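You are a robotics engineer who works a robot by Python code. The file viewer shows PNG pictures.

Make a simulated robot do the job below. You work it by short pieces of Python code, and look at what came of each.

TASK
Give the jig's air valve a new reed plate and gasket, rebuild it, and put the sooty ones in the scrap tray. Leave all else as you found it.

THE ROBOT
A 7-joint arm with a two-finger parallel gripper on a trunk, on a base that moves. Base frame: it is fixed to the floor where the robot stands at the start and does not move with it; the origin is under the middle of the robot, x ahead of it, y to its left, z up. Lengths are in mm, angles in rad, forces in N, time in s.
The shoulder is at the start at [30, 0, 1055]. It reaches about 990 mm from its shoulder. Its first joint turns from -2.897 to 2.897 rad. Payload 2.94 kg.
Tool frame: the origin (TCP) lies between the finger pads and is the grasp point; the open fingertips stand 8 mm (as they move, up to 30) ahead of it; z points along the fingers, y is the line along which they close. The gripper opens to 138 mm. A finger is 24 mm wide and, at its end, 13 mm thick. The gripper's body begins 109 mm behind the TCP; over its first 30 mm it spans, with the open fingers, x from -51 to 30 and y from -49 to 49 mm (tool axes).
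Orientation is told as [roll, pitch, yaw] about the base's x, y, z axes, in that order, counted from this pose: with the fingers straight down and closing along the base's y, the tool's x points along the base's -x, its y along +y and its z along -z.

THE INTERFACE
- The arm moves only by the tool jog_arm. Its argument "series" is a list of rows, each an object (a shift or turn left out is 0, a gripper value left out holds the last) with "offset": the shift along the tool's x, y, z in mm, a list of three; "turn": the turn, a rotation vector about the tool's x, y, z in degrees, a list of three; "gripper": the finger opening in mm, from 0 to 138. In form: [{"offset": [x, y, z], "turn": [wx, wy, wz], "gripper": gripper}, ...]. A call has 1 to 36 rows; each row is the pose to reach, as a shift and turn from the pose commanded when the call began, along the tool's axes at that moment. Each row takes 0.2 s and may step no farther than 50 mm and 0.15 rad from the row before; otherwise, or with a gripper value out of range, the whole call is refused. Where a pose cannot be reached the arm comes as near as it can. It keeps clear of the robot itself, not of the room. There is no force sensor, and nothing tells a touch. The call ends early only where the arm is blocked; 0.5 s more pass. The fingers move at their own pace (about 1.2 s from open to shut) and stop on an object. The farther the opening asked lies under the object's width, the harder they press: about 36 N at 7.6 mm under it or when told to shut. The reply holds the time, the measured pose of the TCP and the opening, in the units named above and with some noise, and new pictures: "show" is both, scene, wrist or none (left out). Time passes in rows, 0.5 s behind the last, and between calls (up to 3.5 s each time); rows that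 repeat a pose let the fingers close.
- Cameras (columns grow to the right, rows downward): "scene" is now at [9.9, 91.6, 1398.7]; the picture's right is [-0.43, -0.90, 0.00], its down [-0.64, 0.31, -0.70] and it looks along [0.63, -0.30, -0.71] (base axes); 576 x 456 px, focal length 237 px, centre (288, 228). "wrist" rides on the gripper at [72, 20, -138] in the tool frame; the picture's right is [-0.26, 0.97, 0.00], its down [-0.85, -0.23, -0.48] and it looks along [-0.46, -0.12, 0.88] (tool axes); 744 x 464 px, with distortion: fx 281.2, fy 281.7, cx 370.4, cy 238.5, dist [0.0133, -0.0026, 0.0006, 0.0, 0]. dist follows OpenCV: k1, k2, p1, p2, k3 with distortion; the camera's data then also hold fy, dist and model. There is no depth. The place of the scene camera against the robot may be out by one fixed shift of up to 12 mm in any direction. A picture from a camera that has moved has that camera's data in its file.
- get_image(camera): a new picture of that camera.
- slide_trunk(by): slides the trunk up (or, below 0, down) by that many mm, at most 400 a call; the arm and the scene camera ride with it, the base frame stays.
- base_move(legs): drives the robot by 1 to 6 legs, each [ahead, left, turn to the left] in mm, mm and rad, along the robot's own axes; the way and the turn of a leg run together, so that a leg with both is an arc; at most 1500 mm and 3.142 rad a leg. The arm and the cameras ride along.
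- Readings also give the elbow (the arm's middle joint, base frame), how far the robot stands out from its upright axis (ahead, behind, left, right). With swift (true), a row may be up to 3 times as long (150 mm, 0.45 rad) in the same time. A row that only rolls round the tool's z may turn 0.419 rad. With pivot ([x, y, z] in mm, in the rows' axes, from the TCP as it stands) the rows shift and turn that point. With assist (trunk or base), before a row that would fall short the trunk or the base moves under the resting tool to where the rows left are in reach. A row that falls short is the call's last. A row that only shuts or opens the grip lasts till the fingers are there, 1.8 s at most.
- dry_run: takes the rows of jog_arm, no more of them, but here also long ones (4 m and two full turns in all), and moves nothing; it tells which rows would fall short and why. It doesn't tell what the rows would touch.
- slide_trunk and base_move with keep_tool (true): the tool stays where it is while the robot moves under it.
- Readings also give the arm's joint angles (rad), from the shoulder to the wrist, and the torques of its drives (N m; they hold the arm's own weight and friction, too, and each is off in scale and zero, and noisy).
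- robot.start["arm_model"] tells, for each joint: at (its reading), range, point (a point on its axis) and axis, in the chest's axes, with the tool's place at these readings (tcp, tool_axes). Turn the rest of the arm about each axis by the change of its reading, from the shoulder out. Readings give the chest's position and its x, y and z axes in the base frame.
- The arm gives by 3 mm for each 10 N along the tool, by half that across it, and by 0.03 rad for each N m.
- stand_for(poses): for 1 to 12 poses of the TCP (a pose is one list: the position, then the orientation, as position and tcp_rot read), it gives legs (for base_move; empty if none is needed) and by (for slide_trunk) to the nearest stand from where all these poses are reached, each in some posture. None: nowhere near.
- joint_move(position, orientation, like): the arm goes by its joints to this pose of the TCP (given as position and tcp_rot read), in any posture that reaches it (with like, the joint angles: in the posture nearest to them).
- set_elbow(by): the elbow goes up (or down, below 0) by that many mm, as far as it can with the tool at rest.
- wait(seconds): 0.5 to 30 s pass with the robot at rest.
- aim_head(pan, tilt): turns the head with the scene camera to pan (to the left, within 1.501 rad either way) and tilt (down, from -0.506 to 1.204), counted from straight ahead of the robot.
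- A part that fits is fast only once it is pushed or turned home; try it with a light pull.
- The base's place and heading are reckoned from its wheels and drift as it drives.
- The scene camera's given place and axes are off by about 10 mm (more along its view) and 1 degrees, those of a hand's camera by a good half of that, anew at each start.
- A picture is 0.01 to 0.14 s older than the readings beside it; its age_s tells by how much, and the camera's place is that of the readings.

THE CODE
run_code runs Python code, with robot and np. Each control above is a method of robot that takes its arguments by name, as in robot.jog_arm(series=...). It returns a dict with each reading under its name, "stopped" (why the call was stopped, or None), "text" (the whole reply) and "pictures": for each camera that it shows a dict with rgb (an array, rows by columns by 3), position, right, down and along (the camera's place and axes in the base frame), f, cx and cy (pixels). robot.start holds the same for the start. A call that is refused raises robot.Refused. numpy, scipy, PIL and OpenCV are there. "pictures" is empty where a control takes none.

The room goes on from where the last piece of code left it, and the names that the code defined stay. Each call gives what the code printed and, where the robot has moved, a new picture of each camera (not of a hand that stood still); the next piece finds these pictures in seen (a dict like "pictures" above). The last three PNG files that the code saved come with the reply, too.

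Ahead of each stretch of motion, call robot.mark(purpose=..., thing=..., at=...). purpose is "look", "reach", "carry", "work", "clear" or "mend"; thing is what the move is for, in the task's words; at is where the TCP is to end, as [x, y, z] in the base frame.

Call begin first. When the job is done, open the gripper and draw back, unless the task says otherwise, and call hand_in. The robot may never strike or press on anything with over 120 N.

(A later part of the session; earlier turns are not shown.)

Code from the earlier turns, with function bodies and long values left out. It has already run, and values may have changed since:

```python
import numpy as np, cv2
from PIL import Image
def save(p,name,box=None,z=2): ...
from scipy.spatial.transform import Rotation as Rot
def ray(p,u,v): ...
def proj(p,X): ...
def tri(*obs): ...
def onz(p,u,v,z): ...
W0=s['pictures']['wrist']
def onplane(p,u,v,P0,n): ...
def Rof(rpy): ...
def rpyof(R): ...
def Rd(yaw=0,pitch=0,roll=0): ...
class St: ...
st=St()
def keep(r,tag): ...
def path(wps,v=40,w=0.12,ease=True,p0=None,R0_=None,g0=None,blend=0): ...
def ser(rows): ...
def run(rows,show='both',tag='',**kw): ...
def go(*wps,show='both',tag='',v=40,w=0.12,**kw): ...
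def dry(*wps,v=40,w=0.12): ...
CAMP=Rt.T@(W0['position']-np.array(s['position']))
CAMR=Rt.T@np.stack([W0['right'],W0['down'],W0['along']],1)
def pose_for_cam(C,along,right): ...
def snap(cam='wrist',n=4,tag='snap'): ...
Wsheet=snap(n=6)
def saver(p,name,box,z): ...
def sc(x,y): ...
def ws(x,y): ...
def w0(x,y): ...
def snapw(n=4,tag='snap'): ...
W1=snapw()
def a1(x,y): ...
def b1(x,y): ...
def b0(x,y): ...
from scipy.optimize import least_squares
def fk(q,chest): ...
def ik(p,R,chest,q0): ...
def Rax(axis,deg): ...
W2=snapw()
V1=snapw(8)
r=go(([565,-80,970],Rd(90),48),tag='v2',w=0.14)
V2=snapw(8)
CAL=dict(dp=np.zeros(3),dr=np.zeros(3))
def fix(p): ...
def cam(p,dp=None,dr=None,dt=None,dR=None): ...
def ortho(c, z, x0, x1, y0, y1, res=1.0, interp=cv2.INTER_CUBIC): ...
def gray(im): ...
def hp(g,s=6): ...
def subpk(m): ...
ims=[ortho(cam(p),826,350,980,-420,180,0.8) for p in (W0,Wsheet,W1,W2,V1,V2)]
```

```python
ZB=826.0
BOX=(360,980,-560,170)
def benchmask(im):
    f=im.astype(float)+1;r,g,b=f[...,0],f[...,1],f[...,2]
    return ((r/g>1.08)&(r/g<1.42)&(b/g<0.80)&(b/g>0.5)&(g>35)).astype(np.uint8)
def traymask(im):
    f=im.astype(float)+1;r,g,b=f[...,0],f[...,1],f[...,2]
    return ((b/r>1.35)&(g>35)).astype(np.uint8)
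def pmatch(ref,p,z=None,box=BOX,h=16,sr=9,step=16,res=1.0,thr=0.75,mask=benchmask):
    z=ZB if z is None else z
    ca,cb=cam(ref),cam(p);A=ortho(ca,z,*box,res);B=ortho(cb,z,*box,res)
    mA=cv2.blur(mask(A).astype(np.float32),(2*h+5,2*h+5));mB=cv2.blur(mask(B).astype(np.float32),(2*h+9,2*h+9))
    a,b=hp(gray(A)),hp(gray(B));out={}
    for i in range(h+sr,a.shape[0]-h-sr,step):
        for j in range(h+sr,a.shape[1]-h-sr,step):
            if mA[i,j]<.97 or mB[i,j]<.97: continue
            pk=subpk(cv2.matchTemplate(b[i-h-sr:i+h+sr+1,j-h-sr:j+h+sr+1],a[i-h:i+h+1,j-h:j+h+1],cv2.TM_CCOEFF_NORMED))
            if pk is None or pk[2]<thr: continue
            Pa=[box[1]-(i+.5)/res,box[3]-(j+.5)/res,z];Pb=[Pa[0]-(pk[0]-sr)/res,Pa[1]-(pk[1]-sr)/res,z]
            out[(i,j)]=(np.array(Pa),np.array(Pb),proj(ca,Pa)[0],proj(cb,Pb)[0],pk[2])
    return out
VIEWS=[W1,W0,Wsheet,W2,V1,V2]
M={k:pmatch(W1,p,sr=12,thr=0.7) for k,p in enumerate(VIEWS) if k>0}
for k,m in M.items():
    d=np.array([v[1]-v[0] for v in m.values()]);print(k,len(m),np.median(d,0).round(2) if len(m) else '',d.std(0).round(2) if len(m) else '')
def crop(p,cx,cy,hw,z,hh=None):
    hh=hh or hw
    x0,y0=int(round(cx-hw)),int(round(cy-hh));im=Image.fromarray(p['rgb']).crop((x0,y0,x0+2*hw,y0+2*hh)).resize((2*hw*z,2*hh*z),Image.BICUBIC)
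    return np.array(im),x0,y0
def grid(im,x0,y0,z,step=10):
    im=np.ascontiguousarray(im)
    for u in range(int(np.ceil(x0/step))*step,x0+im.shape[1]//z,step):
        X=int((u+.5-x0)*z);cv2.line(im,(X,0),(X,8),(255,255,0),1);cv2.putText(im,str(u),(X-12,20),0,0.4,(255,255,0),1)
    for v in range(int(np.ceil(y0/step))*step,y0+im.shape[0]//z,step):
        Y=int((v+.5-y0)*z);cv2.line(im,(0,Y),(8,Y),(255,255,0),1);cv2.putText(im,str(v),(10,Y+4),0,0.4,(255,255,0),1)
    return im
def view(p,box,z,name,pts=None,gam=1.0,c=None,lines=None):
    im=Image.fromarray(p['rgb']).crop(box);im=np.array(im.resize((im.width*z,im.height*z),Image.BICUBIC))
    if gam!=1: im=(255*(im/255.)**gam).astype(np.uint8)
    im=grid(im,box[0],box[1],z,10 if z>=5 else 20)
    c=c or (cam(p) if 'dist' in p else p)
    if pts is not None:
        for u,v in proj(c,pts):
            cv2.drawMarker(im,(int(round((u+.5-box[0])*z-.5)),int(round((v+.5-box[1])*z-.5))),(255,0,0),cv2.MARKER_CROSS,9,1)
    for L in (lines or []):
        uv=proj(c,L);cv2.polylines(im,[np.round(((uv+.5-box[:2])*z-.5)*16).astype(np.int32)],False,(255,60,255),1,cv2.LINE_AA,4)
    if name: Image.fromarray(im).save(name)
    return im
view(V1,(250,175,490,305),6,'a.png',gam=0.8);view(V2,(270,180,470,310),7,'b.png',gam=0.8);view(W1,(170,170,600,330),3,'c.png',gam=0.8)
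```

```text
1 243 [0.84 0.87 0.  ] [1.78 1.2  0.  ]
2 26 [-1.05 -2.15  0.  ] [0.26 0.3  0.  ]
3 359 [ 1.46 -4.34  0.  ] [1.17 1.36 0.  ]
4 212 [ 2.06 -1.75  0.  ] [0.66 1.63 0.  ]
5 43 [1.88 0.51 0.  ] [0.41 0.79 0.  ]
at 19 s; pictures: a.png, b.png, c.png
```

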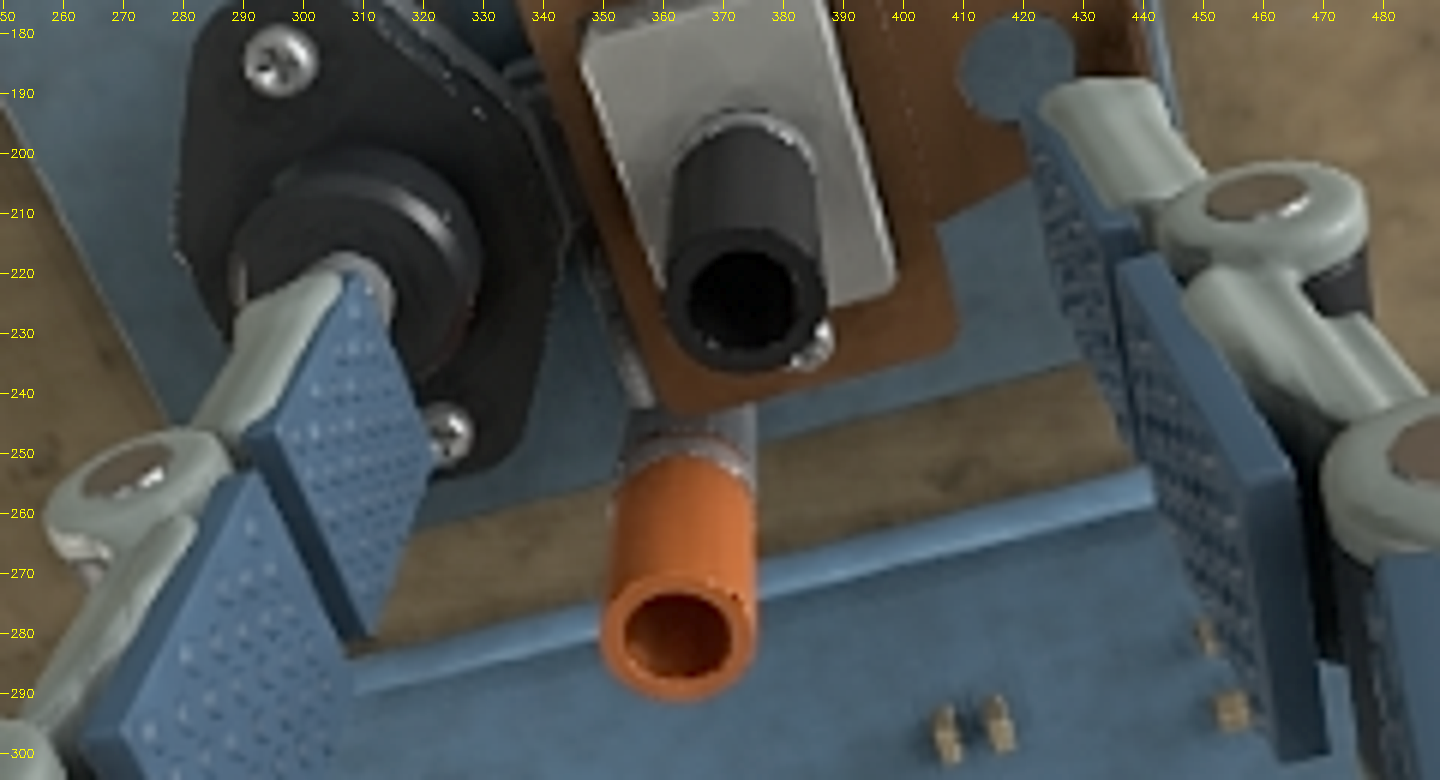

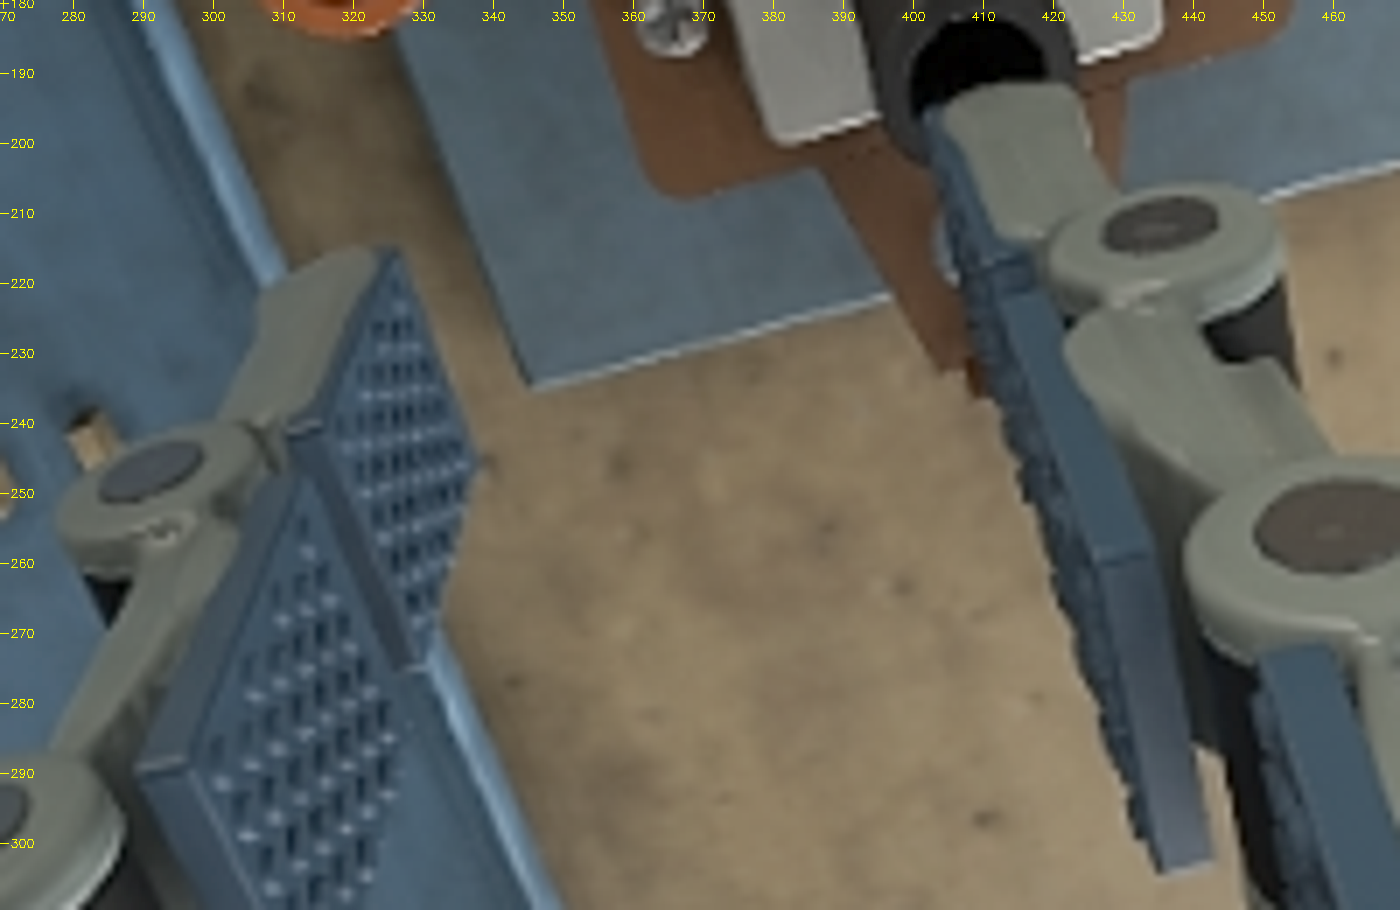

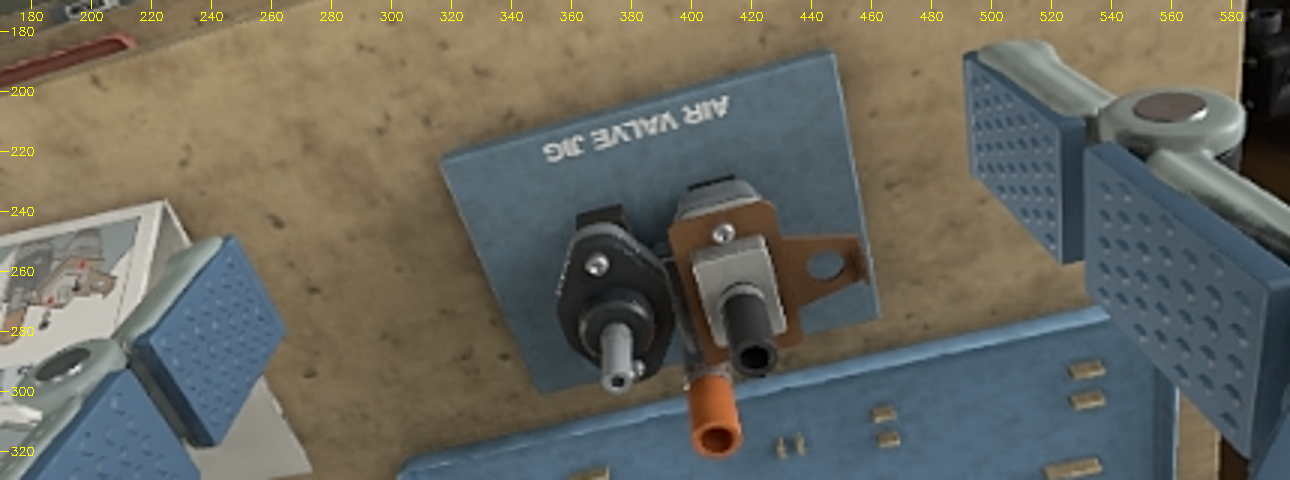

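```python
def px(x0,y0,z): return lambda x,y:(x0+x/z-.5,y0+y/z-.5)
f1=px(250,175,6);f2=px(270,180,7);f3=px(170,170,3)
FING=[(69.6,[(1,-1,0,f1(358,272)),(-1,-1,0,f1(436,462)),(1,-1,1,f1(273,432)),(-1,-1,1,f1(375,638)),(1,1,0,f1(1018,122)),(1,1,1,f1(1103,235)),(0,-1,2,f1(122,470)),(0,1,2,f1(1257,196))]),
(47.6,[(1,-1,0,f2(395,247)),(-1,-1,0,f2(481,462)),(1,-1,1,f2(316,432)),(-1,-1,1,f2(424,668)),(1,1,0,f2(920,112)),(1,1,1,f2(1003,265)),(0,-1,2,f2(150,471)),(0,1,2,f2(1160,224))]),
(137.8,[(1,-1,0,f3(232,237)),(-1,-1,0,f3(288,330)),(1,-1,1,f3(150,335)),(-1,-1,1,f3(213,447)),(1,1,0,f3(963,58)),(-1,1,0,f3(972,175)),(1,1,1,f3(1057,125)),(-1,1,1,f3(1062,263)),(0,-1,2,f3(62,363)),(0,1,2,f3(1169,106))])]
def toolcam(dp=None,dr=None):
    dp=CAL['dp'] if dp is None else dp; dr=CAL['dr'] if dr is None else dr
    Rc=CAMR@Rot.from_rotvec(dr).as_matrix();q={k:W0[k] for k in ('f','fy','cx','cy','dist')}
    q.update(position=CAMP+dp,right=Rc[:,0],down=Rc[:,1],along=Rc[:,2]);return q
def fingres(dp,dr,fp):
    hw,e,L,xd,yd,Ld=fp[:6];c=toolcam(dp,dr);res=[]
    for k,(gap,obs) in enumerate(FING):
        zt=fp[6+k]
        for sx,sy,t,uv in obs:
            X=[sx*hw,sy*(gap/2+e),zt-L*t] if t<2 else [xd,sy*(gap/2+yd),zt-Ld]
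            res.append((proj(c,X)[0]-uv)/(0.6 if t<2 else 0.3))
    return np.r_[np.ravel(res),(hw-12)/.7,e/.7]
def rays(c,uv):
    K=np.array([[c['f'],0,c['cx']],[0,c['fy'],c['cy']],[0,0,1.]])
    xy=cv2.undistortPoints(np.array(uv,float).reshape(-1,1,2),K,np.array(c['dist'],float))[:,0]
    return xy[:,:1]*c['right']+xy[:,1:]*c['down']+c['along']
def hit(c,uv,z):
    d=rays(c,uv);return c['position']+d*((z-c['position'][2])/d[:,2])[:,None]
PAIRS=[]
for a,b in [(W1,W0),(W1,Wsheet),(W1,W2),(W1,V1),(W1,V2),(V1,V2),(V1,W2),(W2,V2),(W0,V2)]:
    m=pmatch(a,b,sr=12,thr=0.75)
    if len(m)>5: PAIRS.append((a,b,np.array([v[2] for v in m.values()]),np.array([v[3] for v in m.values()]),0))
    print(len(m),end=' ')
g1=px(230,90,5);g2=px(260,100,5);g3=px(230,190,4.5);g0=px(0,160,3)
FEAT={'orange':[(V1,g1(666,953)),(V2,g2(287,340)),(W1,g3(806,568)),(W0,g0(808,447))],
'screwF':[(V1,g1(665,376)),(V2,g2(903,304)),(W1,g3(816,260)),(W0,g0(795,270))],
'dscrewF':[(V1,g1(333,475)),(W1,g3(626,305))],
'black':[(V1,g1(723,673)),(W1,g3(862,446))],
'plateD':[(V2,g2(430,677)),(W1,g3(1050,385)),(W0,g0(1008,340))]}
PRE=[W0,Wsheet,W1]
def BA(views,pairs,feat,verbose=True):
    nv=len(views);idx={id(p):i for i,p in enumerate(views)};nf=len(FING)
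    def unpack(x):
        dp,dr=x[:3],x[3:6]/300;zs=x[6:8];base=x[8:11];fp=x[11:17+nf];pv=x[17+nf:].reshape(nv,6);cs=[];ds=[]
        for p,v in zip(views,pv):
            dt=v[:3].copy();dR=v[3:]/300
            if any(p is q for q in PRE):
                Rb=Rot.from_rotvec([0,0,base[2]/300]);c0=np.array([550,-90,0.]);dt=dt+Rb.apply(p['tcp']-c0)+c0-p['tcp']+[base[0],base[1],0];dR=dR+[0,0,base[2]/300]
            cs.append(cam(p,dp,dr,dt,dR));ds.append((dt,dR))
        return dp,dr,zs,base,fp,pv,cs,ds
    def f(x):
        dp,dr,zs,base,fp,pv,cs,ds=unpack(x);res=[]
        for a,b,ua,ub,pl in pairs:
            ca,cb=cs[idx[id(a)]],cs[idx[id(b)]]
            res.append(((proj(cb,hit(ca,ua,zs[pl]))-ub)/(0.3*max(1,np.sqrt(len(ua)/40)))).ravel())
        for n,obs in feat.items():
            A=np.zeros((3,3));bb=np.zeros(3)
            for p,uv in obs:
                c=cs[idx[id(p)]];d=rays(c,[uv])[0];d/=np.linalg.norm(d);Mx=np.eye(3)-np.outer(d,d);A+=Mx;bb+=Mx@c['position']
            X=np.linalg.solve(A,bb)
            for p,uv in obs: res.append((proj(cs[idx[id(p)]],X)[0]-uv)/0.4)
        res.append(fingres(dp,dr,fp));res+= [dp/5,dr/0.01,base/10,[(zs[1]-zs[0]-3)/3],(pv[:,:3]/0.5).ravel(),(pv[:,3:]/300/0.0015).ravel()]
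        return np.concatenate([np.ravel(r) for r in res])
    x0=np.r_[CAL['dp'],CAL['dr']*300,ZB,ZB+3,0,0,0,12,0,30,13,10,38,[25]*nf,np.zeros(6*nv)]
    sol=least_squares(f,x0,loss='soft_l1');dp,dr,zs,base,fp,pv,cs,ds=unpack(sol.x)
    cov=np.linalg.inv(sol.jac.T@sol.jac);sd=np.sqrt(np.diag(cov))
    print('\nrms',np.sqrt(np.mean(sol.fun**2)).round(2),'dp',dp.round(2),sd[:3].round(2),'dr deg',np.degrees(dr).round(2),np.degrees(sd[3:6]/300).round(2),'z',zs.round(2),sd[6:8].round(2),'base',base.round(2),'\nfp',fp.round(2),sd[11:17+nf].round(2))
    if verbose: print(pv.round(2)); print('fing',fingres(dp,dr,fp).round(1))
    CAL.update(dp=dp,dr=dr,fp=fp,zs=zs)
    for p,(dt,dR) in zip(views,ds): p['dt']=dt;p['dR']=dR
BA(VIEWS,PAIRS,FEAT)
def T(*obs): return tri(*[(cam(p),*uv) for p,uv in obs])
for n,o in FEAT.items(): print(n,T(*o))
```

```text
243 25 356 211 43 36 238 56 67 
rms 0.38 dp [0.85 1.15 3.41] [0.38 0.25 1.54] dr deg [ 0.09 -0.08 -0.16] [0.06 0.08 0.05] z [819.36 822.36] [1.62 3.41] base [ 0.23 -1.31 -1.13] 
fp [11.65  0.89 33.12 13.08 13.8  36.27 25.4  26.97  6.09] [0.15 0.31 0.43 0.36 0.21 0.74 1.73 1.74 1.7 ]
[[ 0.03  0.94  0.03 -1.12 -0.42 -0.13]
 [-0.09 -0.22 -0.64  0.3   0.07 -0.09]
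 [ 0.06 -0.28 -0.03 -0.18 -0.    0.13]
 [ 0.5  -0.09 -0.09  0.56 -0.44 -0.41]
 [-0.29  0.3   0.03  0.44  0.68 -0.14]
 [-0.1  -0.18  1.05  0.14 -0.72  0.35]]
fing [-1.4  0.3 -1.9 -1.1  1.7  0.1 -0.3  0.7  2.5 -5.4 -3.6  0.2  1.2  0.3
  0.1  0.2 -1.1  0.1 -2.   0.7  2.8 -1.6  1.2  0.8  2.3 -0.4 -6.6  0.8
 -0.5 -0.7  0.1  0.1 -0.2 -1.  -2.2 -0.3  0.3  3.1  3.5 -0.5  1.6 -2.4
  1.  -2.4 -0.4  2.4 -1.9  2.2 -0.2  0.5 -0.2 -0.4 -0.5  1.3]
orange (array([ 591.8, -113.9,  911.9]), [0.2, 0.3, 0.4, 0.5])
screwF (array([504.7, -89.9, 885.2]), [0.1, 0.2, 0.1, 0.1])
dscrewF (array([ 506.1, -146.2,  883.9]), [0.1, 0.1])
black (array([535.2, -89. , 931.3]), [0.2, 0.2])
plateD (array([607.5, -20.5, 831.1]), [0.1, 0.6, 0.5])
at 19 s; pictures: none, as the robot has not moved
```

```python
def oview(p,z,box,res,name=None,gam=0.85,step=10,pts=None,lines=None):
    im=ortho(cam(p),z,*box,res);im=np.ascontiguousarray((255*(im/255.)**gam).astype(np.uint8))
    for y in range(int(np.ceil(box[2]/step))*step,int(box[3]),step):
        X=int((box[3]-y)*res);cv2.line(im,(X,0),(X,8),(255,255,0),1);cv2.putText(im,str(y),(X-14,20),0,0.38,(255,255,0),1)
    for x in range(int(np.ceil(box[0]/step))*step,int(box[1]),step):
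        Y=int((box[1]-x)*res);cv2.line(im,(0,Y),(8,Y),(255,255,0),1);cv2.putText(im,str(x),(10,Y+4),0,0.38,(255,255,0),1)
    c=cam(p)
    def o2(P):
        P=np.atleast_2d(np.array(P,float))
        if P.shape[1]==3: P=c['position']+(P-c['position'])*((z-c['position'][2])/(P[:,2]-c['position'][2]))[:,None]
        return np.stack([(box[3]-P[:,1])*res-.5,(box[1]-P[:,0])*res-.5],1)
    if pts is not None:
        for u,v in o2(pts): cv2.drawMarker(im,(int(round(u)),int(round(v))),(255,0,0),cv2.MARKER_CROSS,9,1)
    for L in (lines or []): cv2.polylines(im,[np.round(o2(L)*16).astype(np.int32)],False,(255,60,255),1,cv2.LINE_AA,4)
    if name: Image.fromarray(im).save(name)
    return im
def sv(name,*rows):
    rs=[]
    for r_ in rows:
        r_=r_ if isinstance(r_,list) else [r_];H=max(i.shape[0] for i in r_)
        rs.append(np.hstack([np.pad(i,((0,H-i.shape[0]),(0,2),(0,0))) for i in r_]))
    Wd=max(i.shape[1] for i in rs);Image.fromarray(np.vstack([np.pad(i,((0,2),(0,Wd-i.shape[1]),(0,0))) for i in rs])).save(name)
sv('a.png',*[oview(p,838,(880,960,-170,80),4) for p in (V2,V1,W2)])
sv('b.png',[oview(p,885.2,(485,585,-125,-30),7) for p in (V1,V2)])
sv('c.png',[oview(p,885.2,(496,514,-99,-81),20,step=5) for p in (V1,V2,W2)],[oview(p,885.2,(556,574,-99,-81),20,step=5) for p in (V1,V2,W2)])
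```

```text
at 19 s; pictures: a.png, b.png, c.png
```

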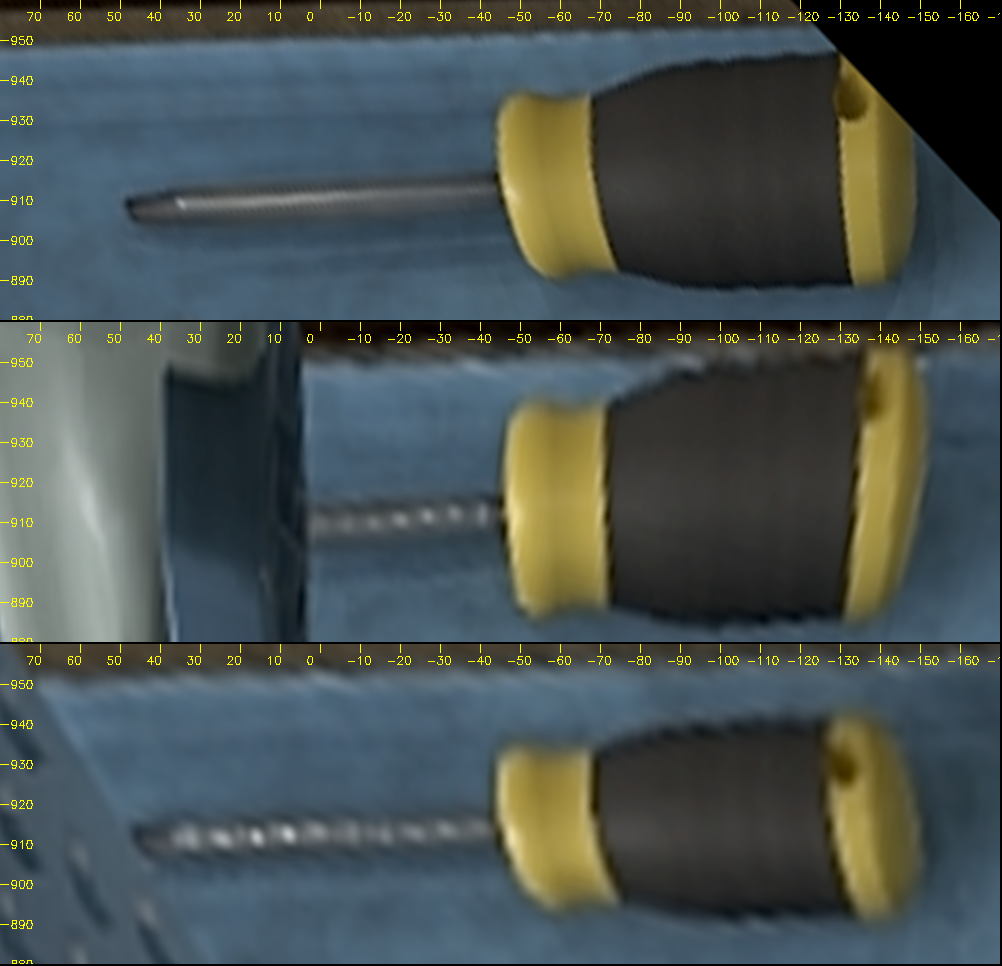

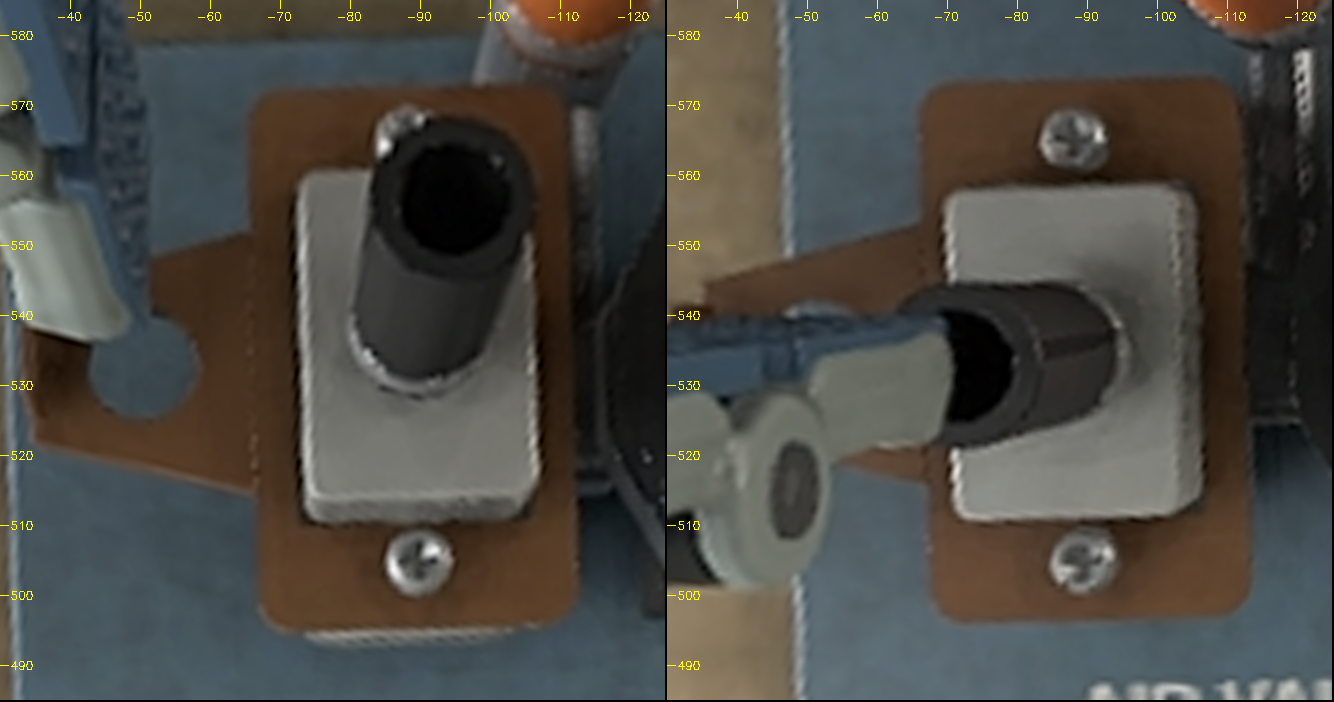

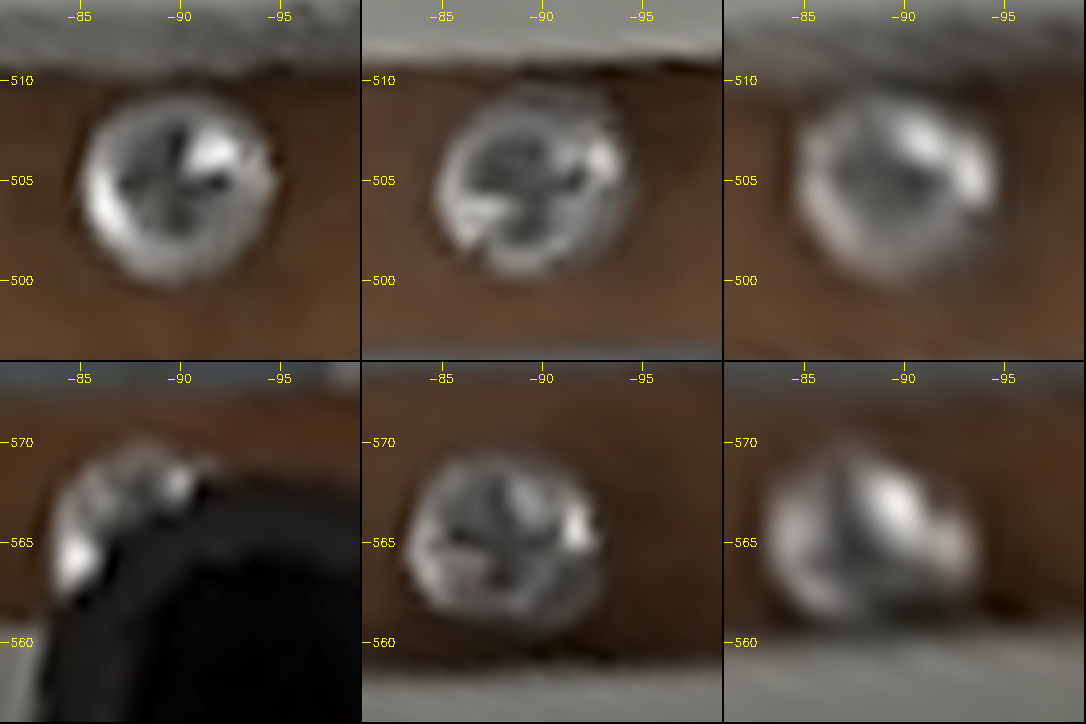

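```python
Rsd=Rax([0,1,0],-17)@Rd(91.5)
hc=np.array([914,-106,839.])
pg=hc-Rsd[:,2]*(27-5)
pre=pg-Rsd[:,2]*48
print(pg,pre)
dry(([700,-95,975],Rax([0,1,0],-6)@Rd(91),46),(pre,Rsd,46),(pg,Rsd,46))
robot.mark(purpose='reach',thing='screwdriver',at=[float(x) for x in pg])
r=go(([700,-95,975],Rax([0,1,0],-6)@Rd(91),46),(pre+[-25,0,20],Rsd,46),(pre,Rsd,46),tag='sdpre')
V3=snapw(6)
view(V3,(200,60,560,400),4,'a.png')
```

```text
[ 907.5678225  -106.          860.03870463] [ 893.53398067 -106.          905.94133292]
every row is in reach
t 21.4 pos [896.0, -104.1, 904.9] err [ 2.5  1.9 -1. ] rot [-17.    0.4  91.4] rerr [ 0.04 -0.02  0.01] gap 46.3 
  q [-0.045, 1.187, 0.077, 0.75, -0.113, 0.911, -1.48] tq [-0.01, -25.76, 0.82, -7.0, -0.16, -0.5, 0.04] log 17
snap wrist log 18 None
at 21 s; pictures: scene, wrist, a.png
```

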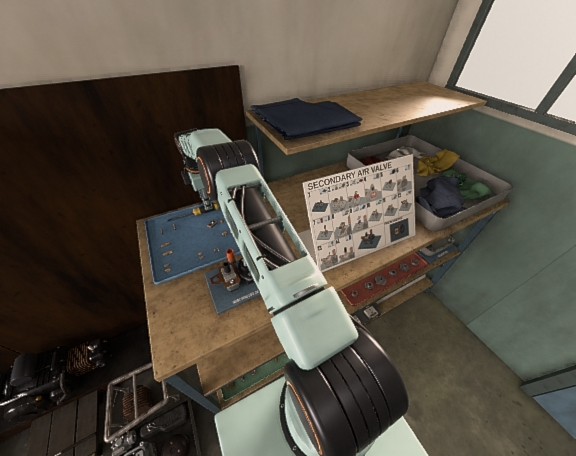

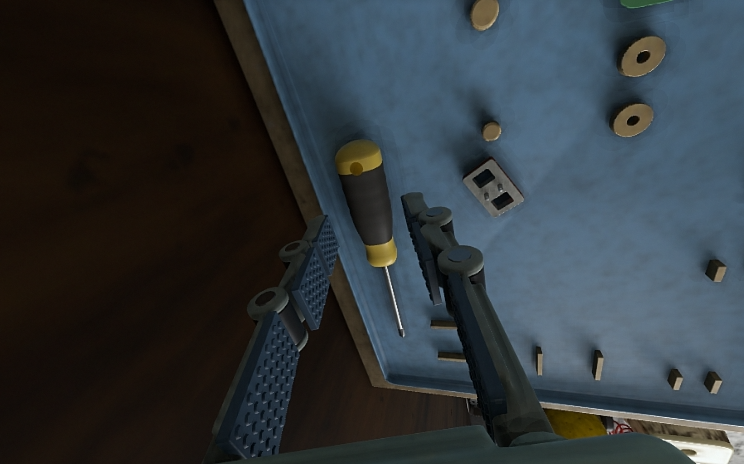

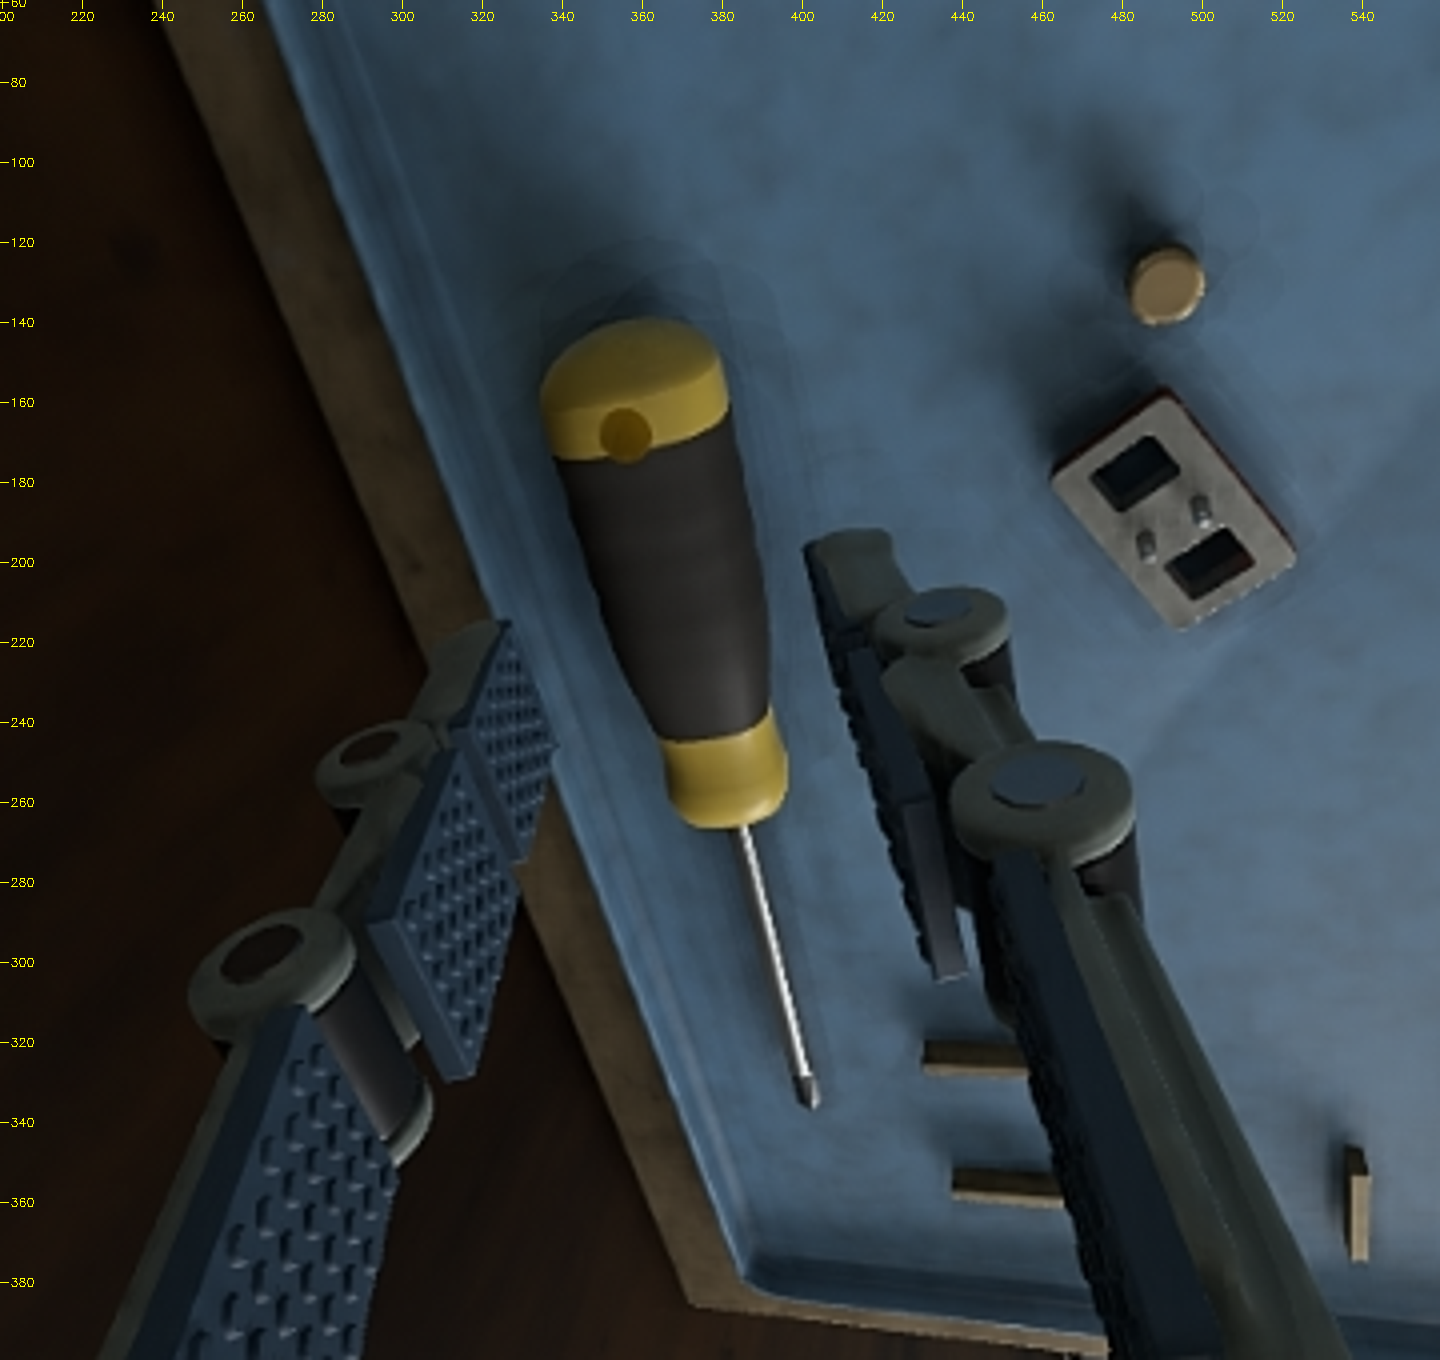

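```python
h3=px(200,60,4)
def op(p,z,box,res,X,Y):  # ortho picture pixel -> camera pixel
    return tuple(proj(cam(p),[box[1]-Y/res,box[3]-X/res,z])[0])
bx=(880,960,-170,80)
print('tip',T((V3,h3(815,1108)),(V2,op(V2,838,bx,4,125,207)),(W2,op(W2,838,bx,4,135,836-644))))
print('hole',T((V3,h3(626,435)),(V2,op(V2,838,bx,4,851,98)),(W2,op(W2,838,bx,4,843,767-644)),(V1,op(V1,838,bx,4,874,398-322))))
m=pmatch(V2,V3,z=822,box=(640,940,-280,120),mask=traymask,thr=0.6,h=20,sr=8)
d=np.array([v[1]-v[0] for v in m.values()]);print(len(m),np.median(d,0) if len(m) else '')
sv('a.png',*[oview(p,838,(880,960,-170,80),4) for p in (V3,V2)])
sv('b.png',[oview(p,828,(740,860,-215,-65),4) for p in (V3,V2)],[oview(p,828,(740,860,-215,-65),4) for p in (V1,W2)])
print(cam(V3)['position'],cam(V2)['position'],V3['tcp'])
```

```text
tip (array([917.6,  52.2, 833.3]), [2.5, 2.0, 2.6])
hole (array([ 912.5, -133.7,  853.9]), [1.9, 0.2, 1.0, 0.7])
34 [-1.38140869  3.1492939   0.        ]
[ 836.82583495 -176.69379597 1029.80711637] [ 543.30457565 -152.13157879 1105.1555397 ] [ 895.18543206 -103.6446907   905.98520592]
at 21 s; pictures: a.png, b.png
```

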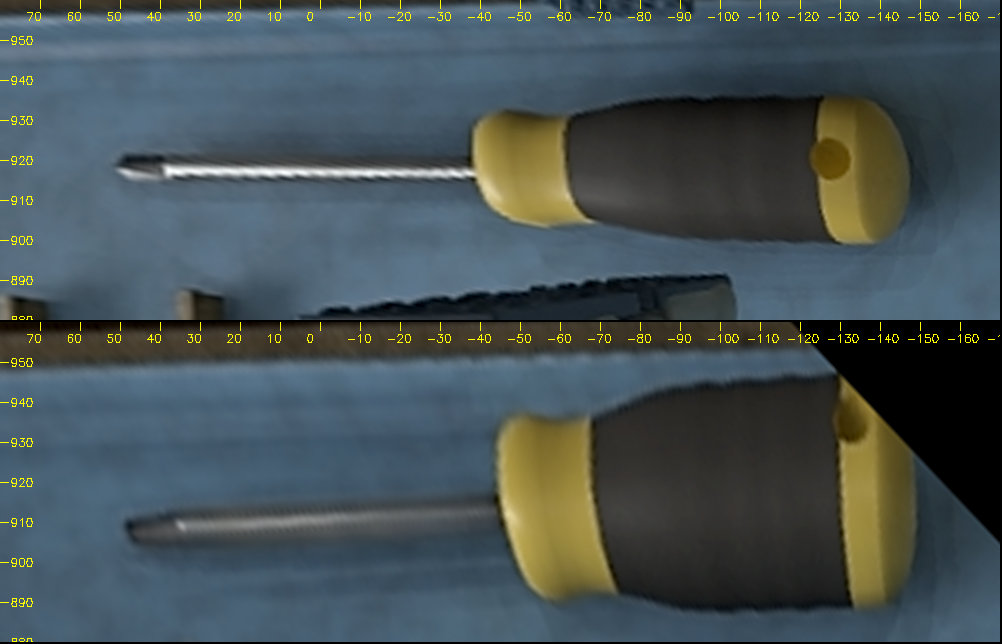

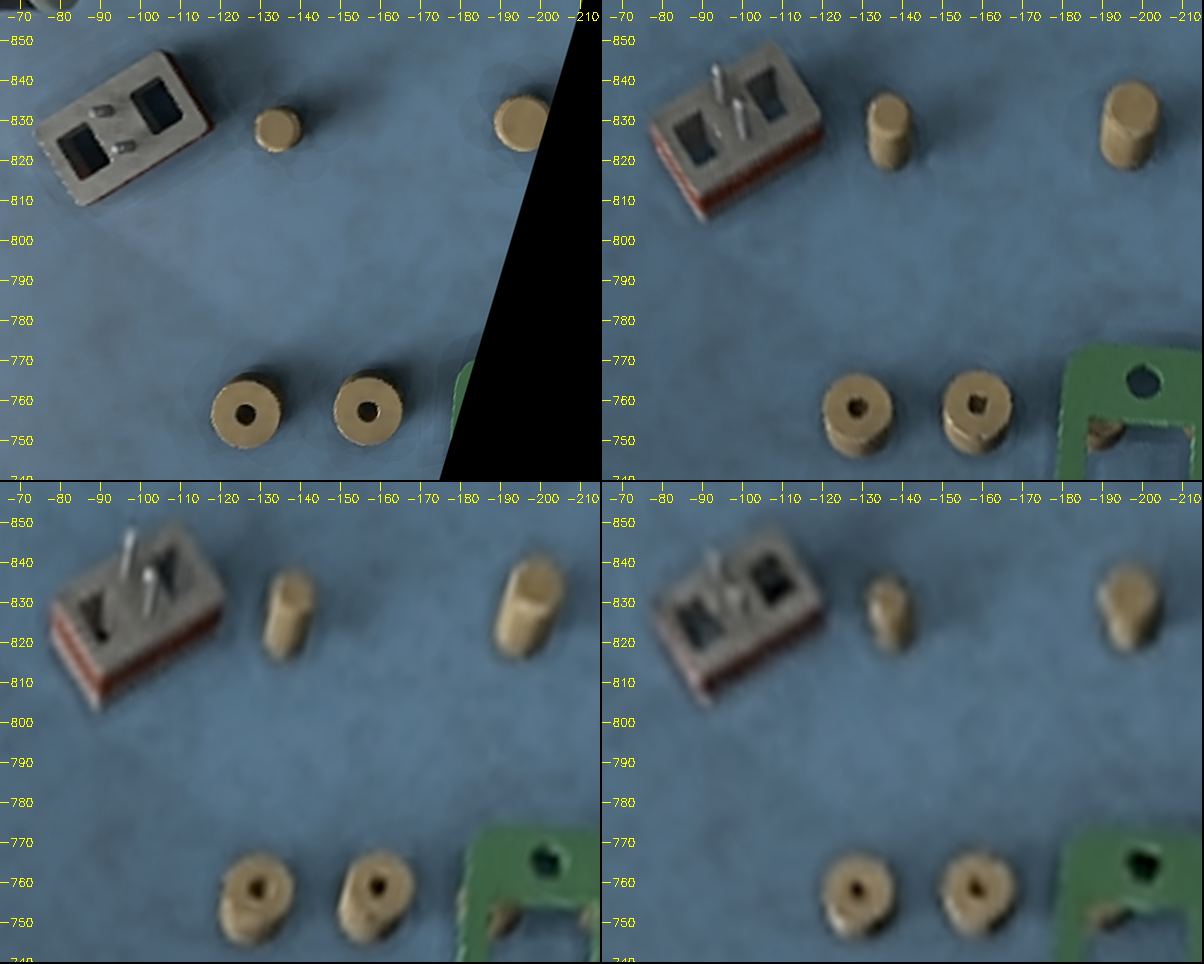

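```python
P_=np.array([robot.get_image(camera='wrist')['pictures']['wrist']['position'] for i in range(10)]);print(P_.mean(0),P_.std(0))
TB=(640,945,-280,120)
for a,b in [(V3,V2),(V3,V1),(V3,W1),(V3,W2),(V2,V1),(V2,W1),(V2,W2)]:
    m=pmatch(a,b,z=822,box=TB,mask=traymask,thr=0.62,h=20,sr=8,step=12)
    print(len(m),end=' ')
    if len(m)>5: PAIRS.append((a,b,np.array([v[2] for v in m.values()]),np.array([v[3] for v in m.values()]),1))
bx=(740,860,-215,-65)
def o4(X,Y): return op(X[0],828,bx,4,X[1],Y)
FEAT['ring1']=[(V3,op(V3,828,bx,4,245.5,414)),(V2,op(V2,828,bx,4,857-602,407)),(V1,op(V1,828,bx,4,257,888-482)),(W2,op(W2,828,bx,4,857-602,890-482))]
FEAT['ring2']=[(V3,op(V3,828,bx,4,368,411)),(V2,op(V2,828,bx,4,977-602,404)),(V1,op(V1,828,bx,4,378,886-482)),(W2,op(W2,828,bx,4,976-602,888-482))]
FEAT['peg1']=[(V3,op(V3,828,bx,4,277,129)),(V2,op(V2,828,bx,4,889-602,114)),(V1,op(V1,828,bx,4,293,590-482))]
VIEWS.append(V3)
BA(VIEWS,PAIRS,FEAT)
for n,o in FEAT.items(): print(n,T(*o))
sv('a.png',*[oview(p,838,(880,960,-170,80),4) for p in (V3,V2,W2)])
print(cam(V3)['tcp'],cam(V3)['position'])
```

```text
[ 836.9 -175.8 1033.4] [1.13686838e-13 2.84217094e-14 2.27373675e-13]
61 52 59 32 95 142 88 
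rms 0.4 dp [1.   0.94 3.68] [0.36 0.22 1.38] dr deg [ 0.08  0.   -0.17] [0.05 0.07 0.05] z [819.19 823.37] [1.57 1.58] base [ 0.42 -1.03 -0.66] 
fp [11.66  0.92 33.11 13.13 13.8  36.31 25.73 27.3   6.42] [0.15 0.3  0.43 0.35 0.21 0.74 1.54 1.55 1.51]
[[ 0.04  0.92  0.13 -1.31 -0.39 -0.16]
 [-0.26 -0.18 -0.27  0.15  0.14 -0.12]
 [ 0.2  -0.32  0.01 -0.19 -0.06 -0.04]
 [ 0.88  0.01 -0.1   0.46 -0.58 -0.02]
 [-0.07  0.65  0.25  0.32  0.66  0.3 ]
 [-0.14  0.03  1.19  0.46 -1.43  0.46]
 [-0.25 -0.91 -2.12 -0.1   0.44 -0.44]]
fing [-1.5  0.3 -2.  -1.1  1.7  0.  -0.3  0.7  2.5 -5.4 -3.4  0.3  1.1  0.2
  0.2  0.2 -1.2  0.  -2.2  0.7  2.8 -1.6  1.1  0.8  2.4 -0.4 -6.4  0.8
 -0.5 -0.8  0.3  0.1 -0.3 -1.1 -2.4 -0.4  0.4  3.1  3.5 -0.5  1.5 -2.3
  0.8 -2.3 -0.4  2.6 -2.   2.3 -0.4  0.4 -0.4 -0.2 -0.5  1.3]
orange (array([ 592.1, -113.4,  911.7]), [0.3, 0.5, 0.5, 0.4])
screwF (array([504.9, -89.5, 885.1]), [0.1, 0.1, 0.1, 0.1])
dscrewF (array([ 506.5, -145.8,  883.8]), [0.1, 0.1])
black (array([535.4, -88.6, 931.3]), [0.2, 0.2])
plateD (array([607.6, -19.9, 830.9]), [0.1, 0.6, 0.5])
ring1 (array([ 757.5, -128.1,  829.4]), [0.0, 0.1, 0.1, 0.0])
ring2 (array([ 758.1, -158. ,  829.4]), [0.2, 0.1, 0.1, 0.3])
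peg1 (array([ 827.7, -136.3,  832.1]), [0.3, 0.1, 0.2])
[ 894.93674134 -104.55442703  903.86586437] [ 836.9365666  -177.61277684 1027.60925434]
at 21 s; pictures: a.png
```

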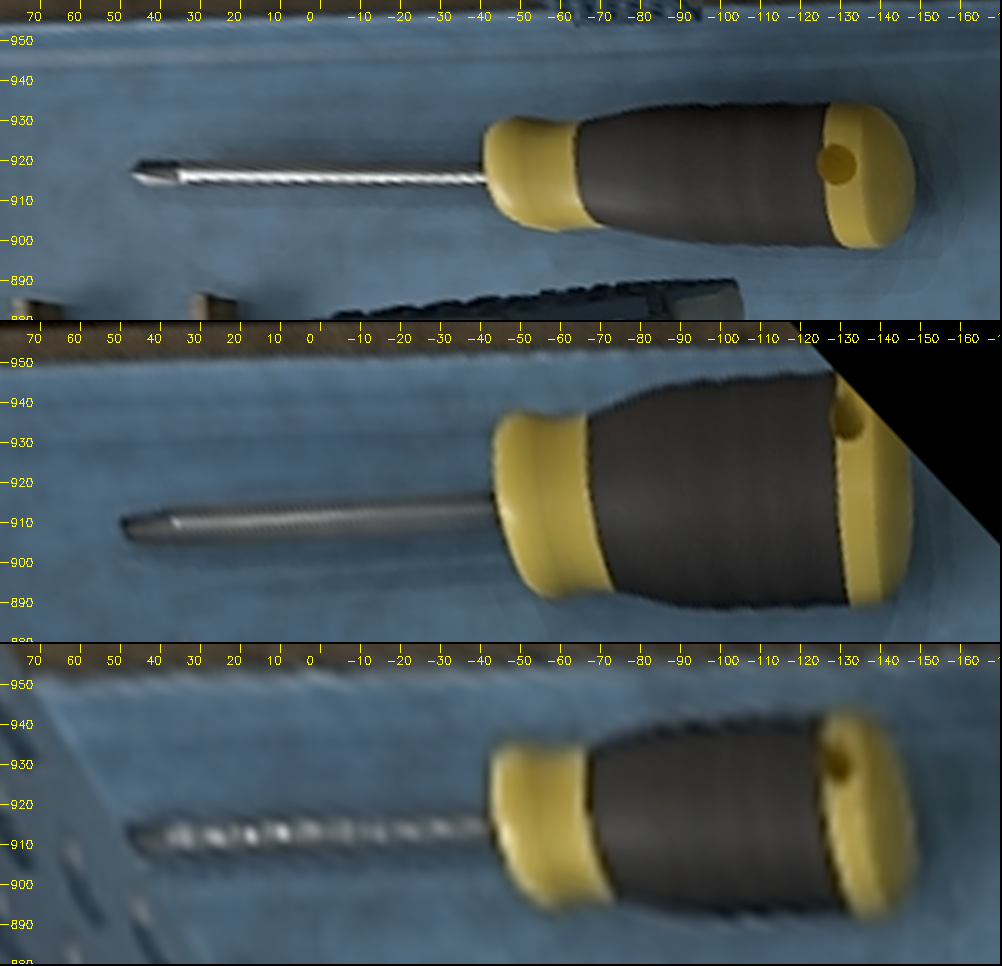

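```python
st.p=cam(V3)['tcp'].copy()
Rsd=Rax([0,1,0],-17)@Rd(90)
hc=np.array([915.3,-108,839.5]);pg=hc-Rsd[:,2]*23.3
SD_HOME=(pg.copy(),Rsd.copy())
r=go((pg-Rsd[:,2]*12,Rsd,45,20),(pg,Rsd,45,8),(pg,Rsd,45),(pg,Rsd,20),tag='sdgrip')
view(snapw(3),(220,120,520,400),4,'a.png',gam=0.7);
```

```text
t 23.2 pos [907.4, -107.9, 862.6] err [-1.1  0.1  0.8] rot [-17.1   0.1  90.1] rerr [-0.06 -0.07  0.07] gap 32.8 
  q [-0.044, 1.321, 0.075, 0.6, -0.11, 0.923, -1.468] tq [0.55, -26.8, 1.22, -6.68, -0.06, -0.58, -0.03] log 20
snap wrist log 21 None
at 23 s; pictures: scene, wrist, a.png
```

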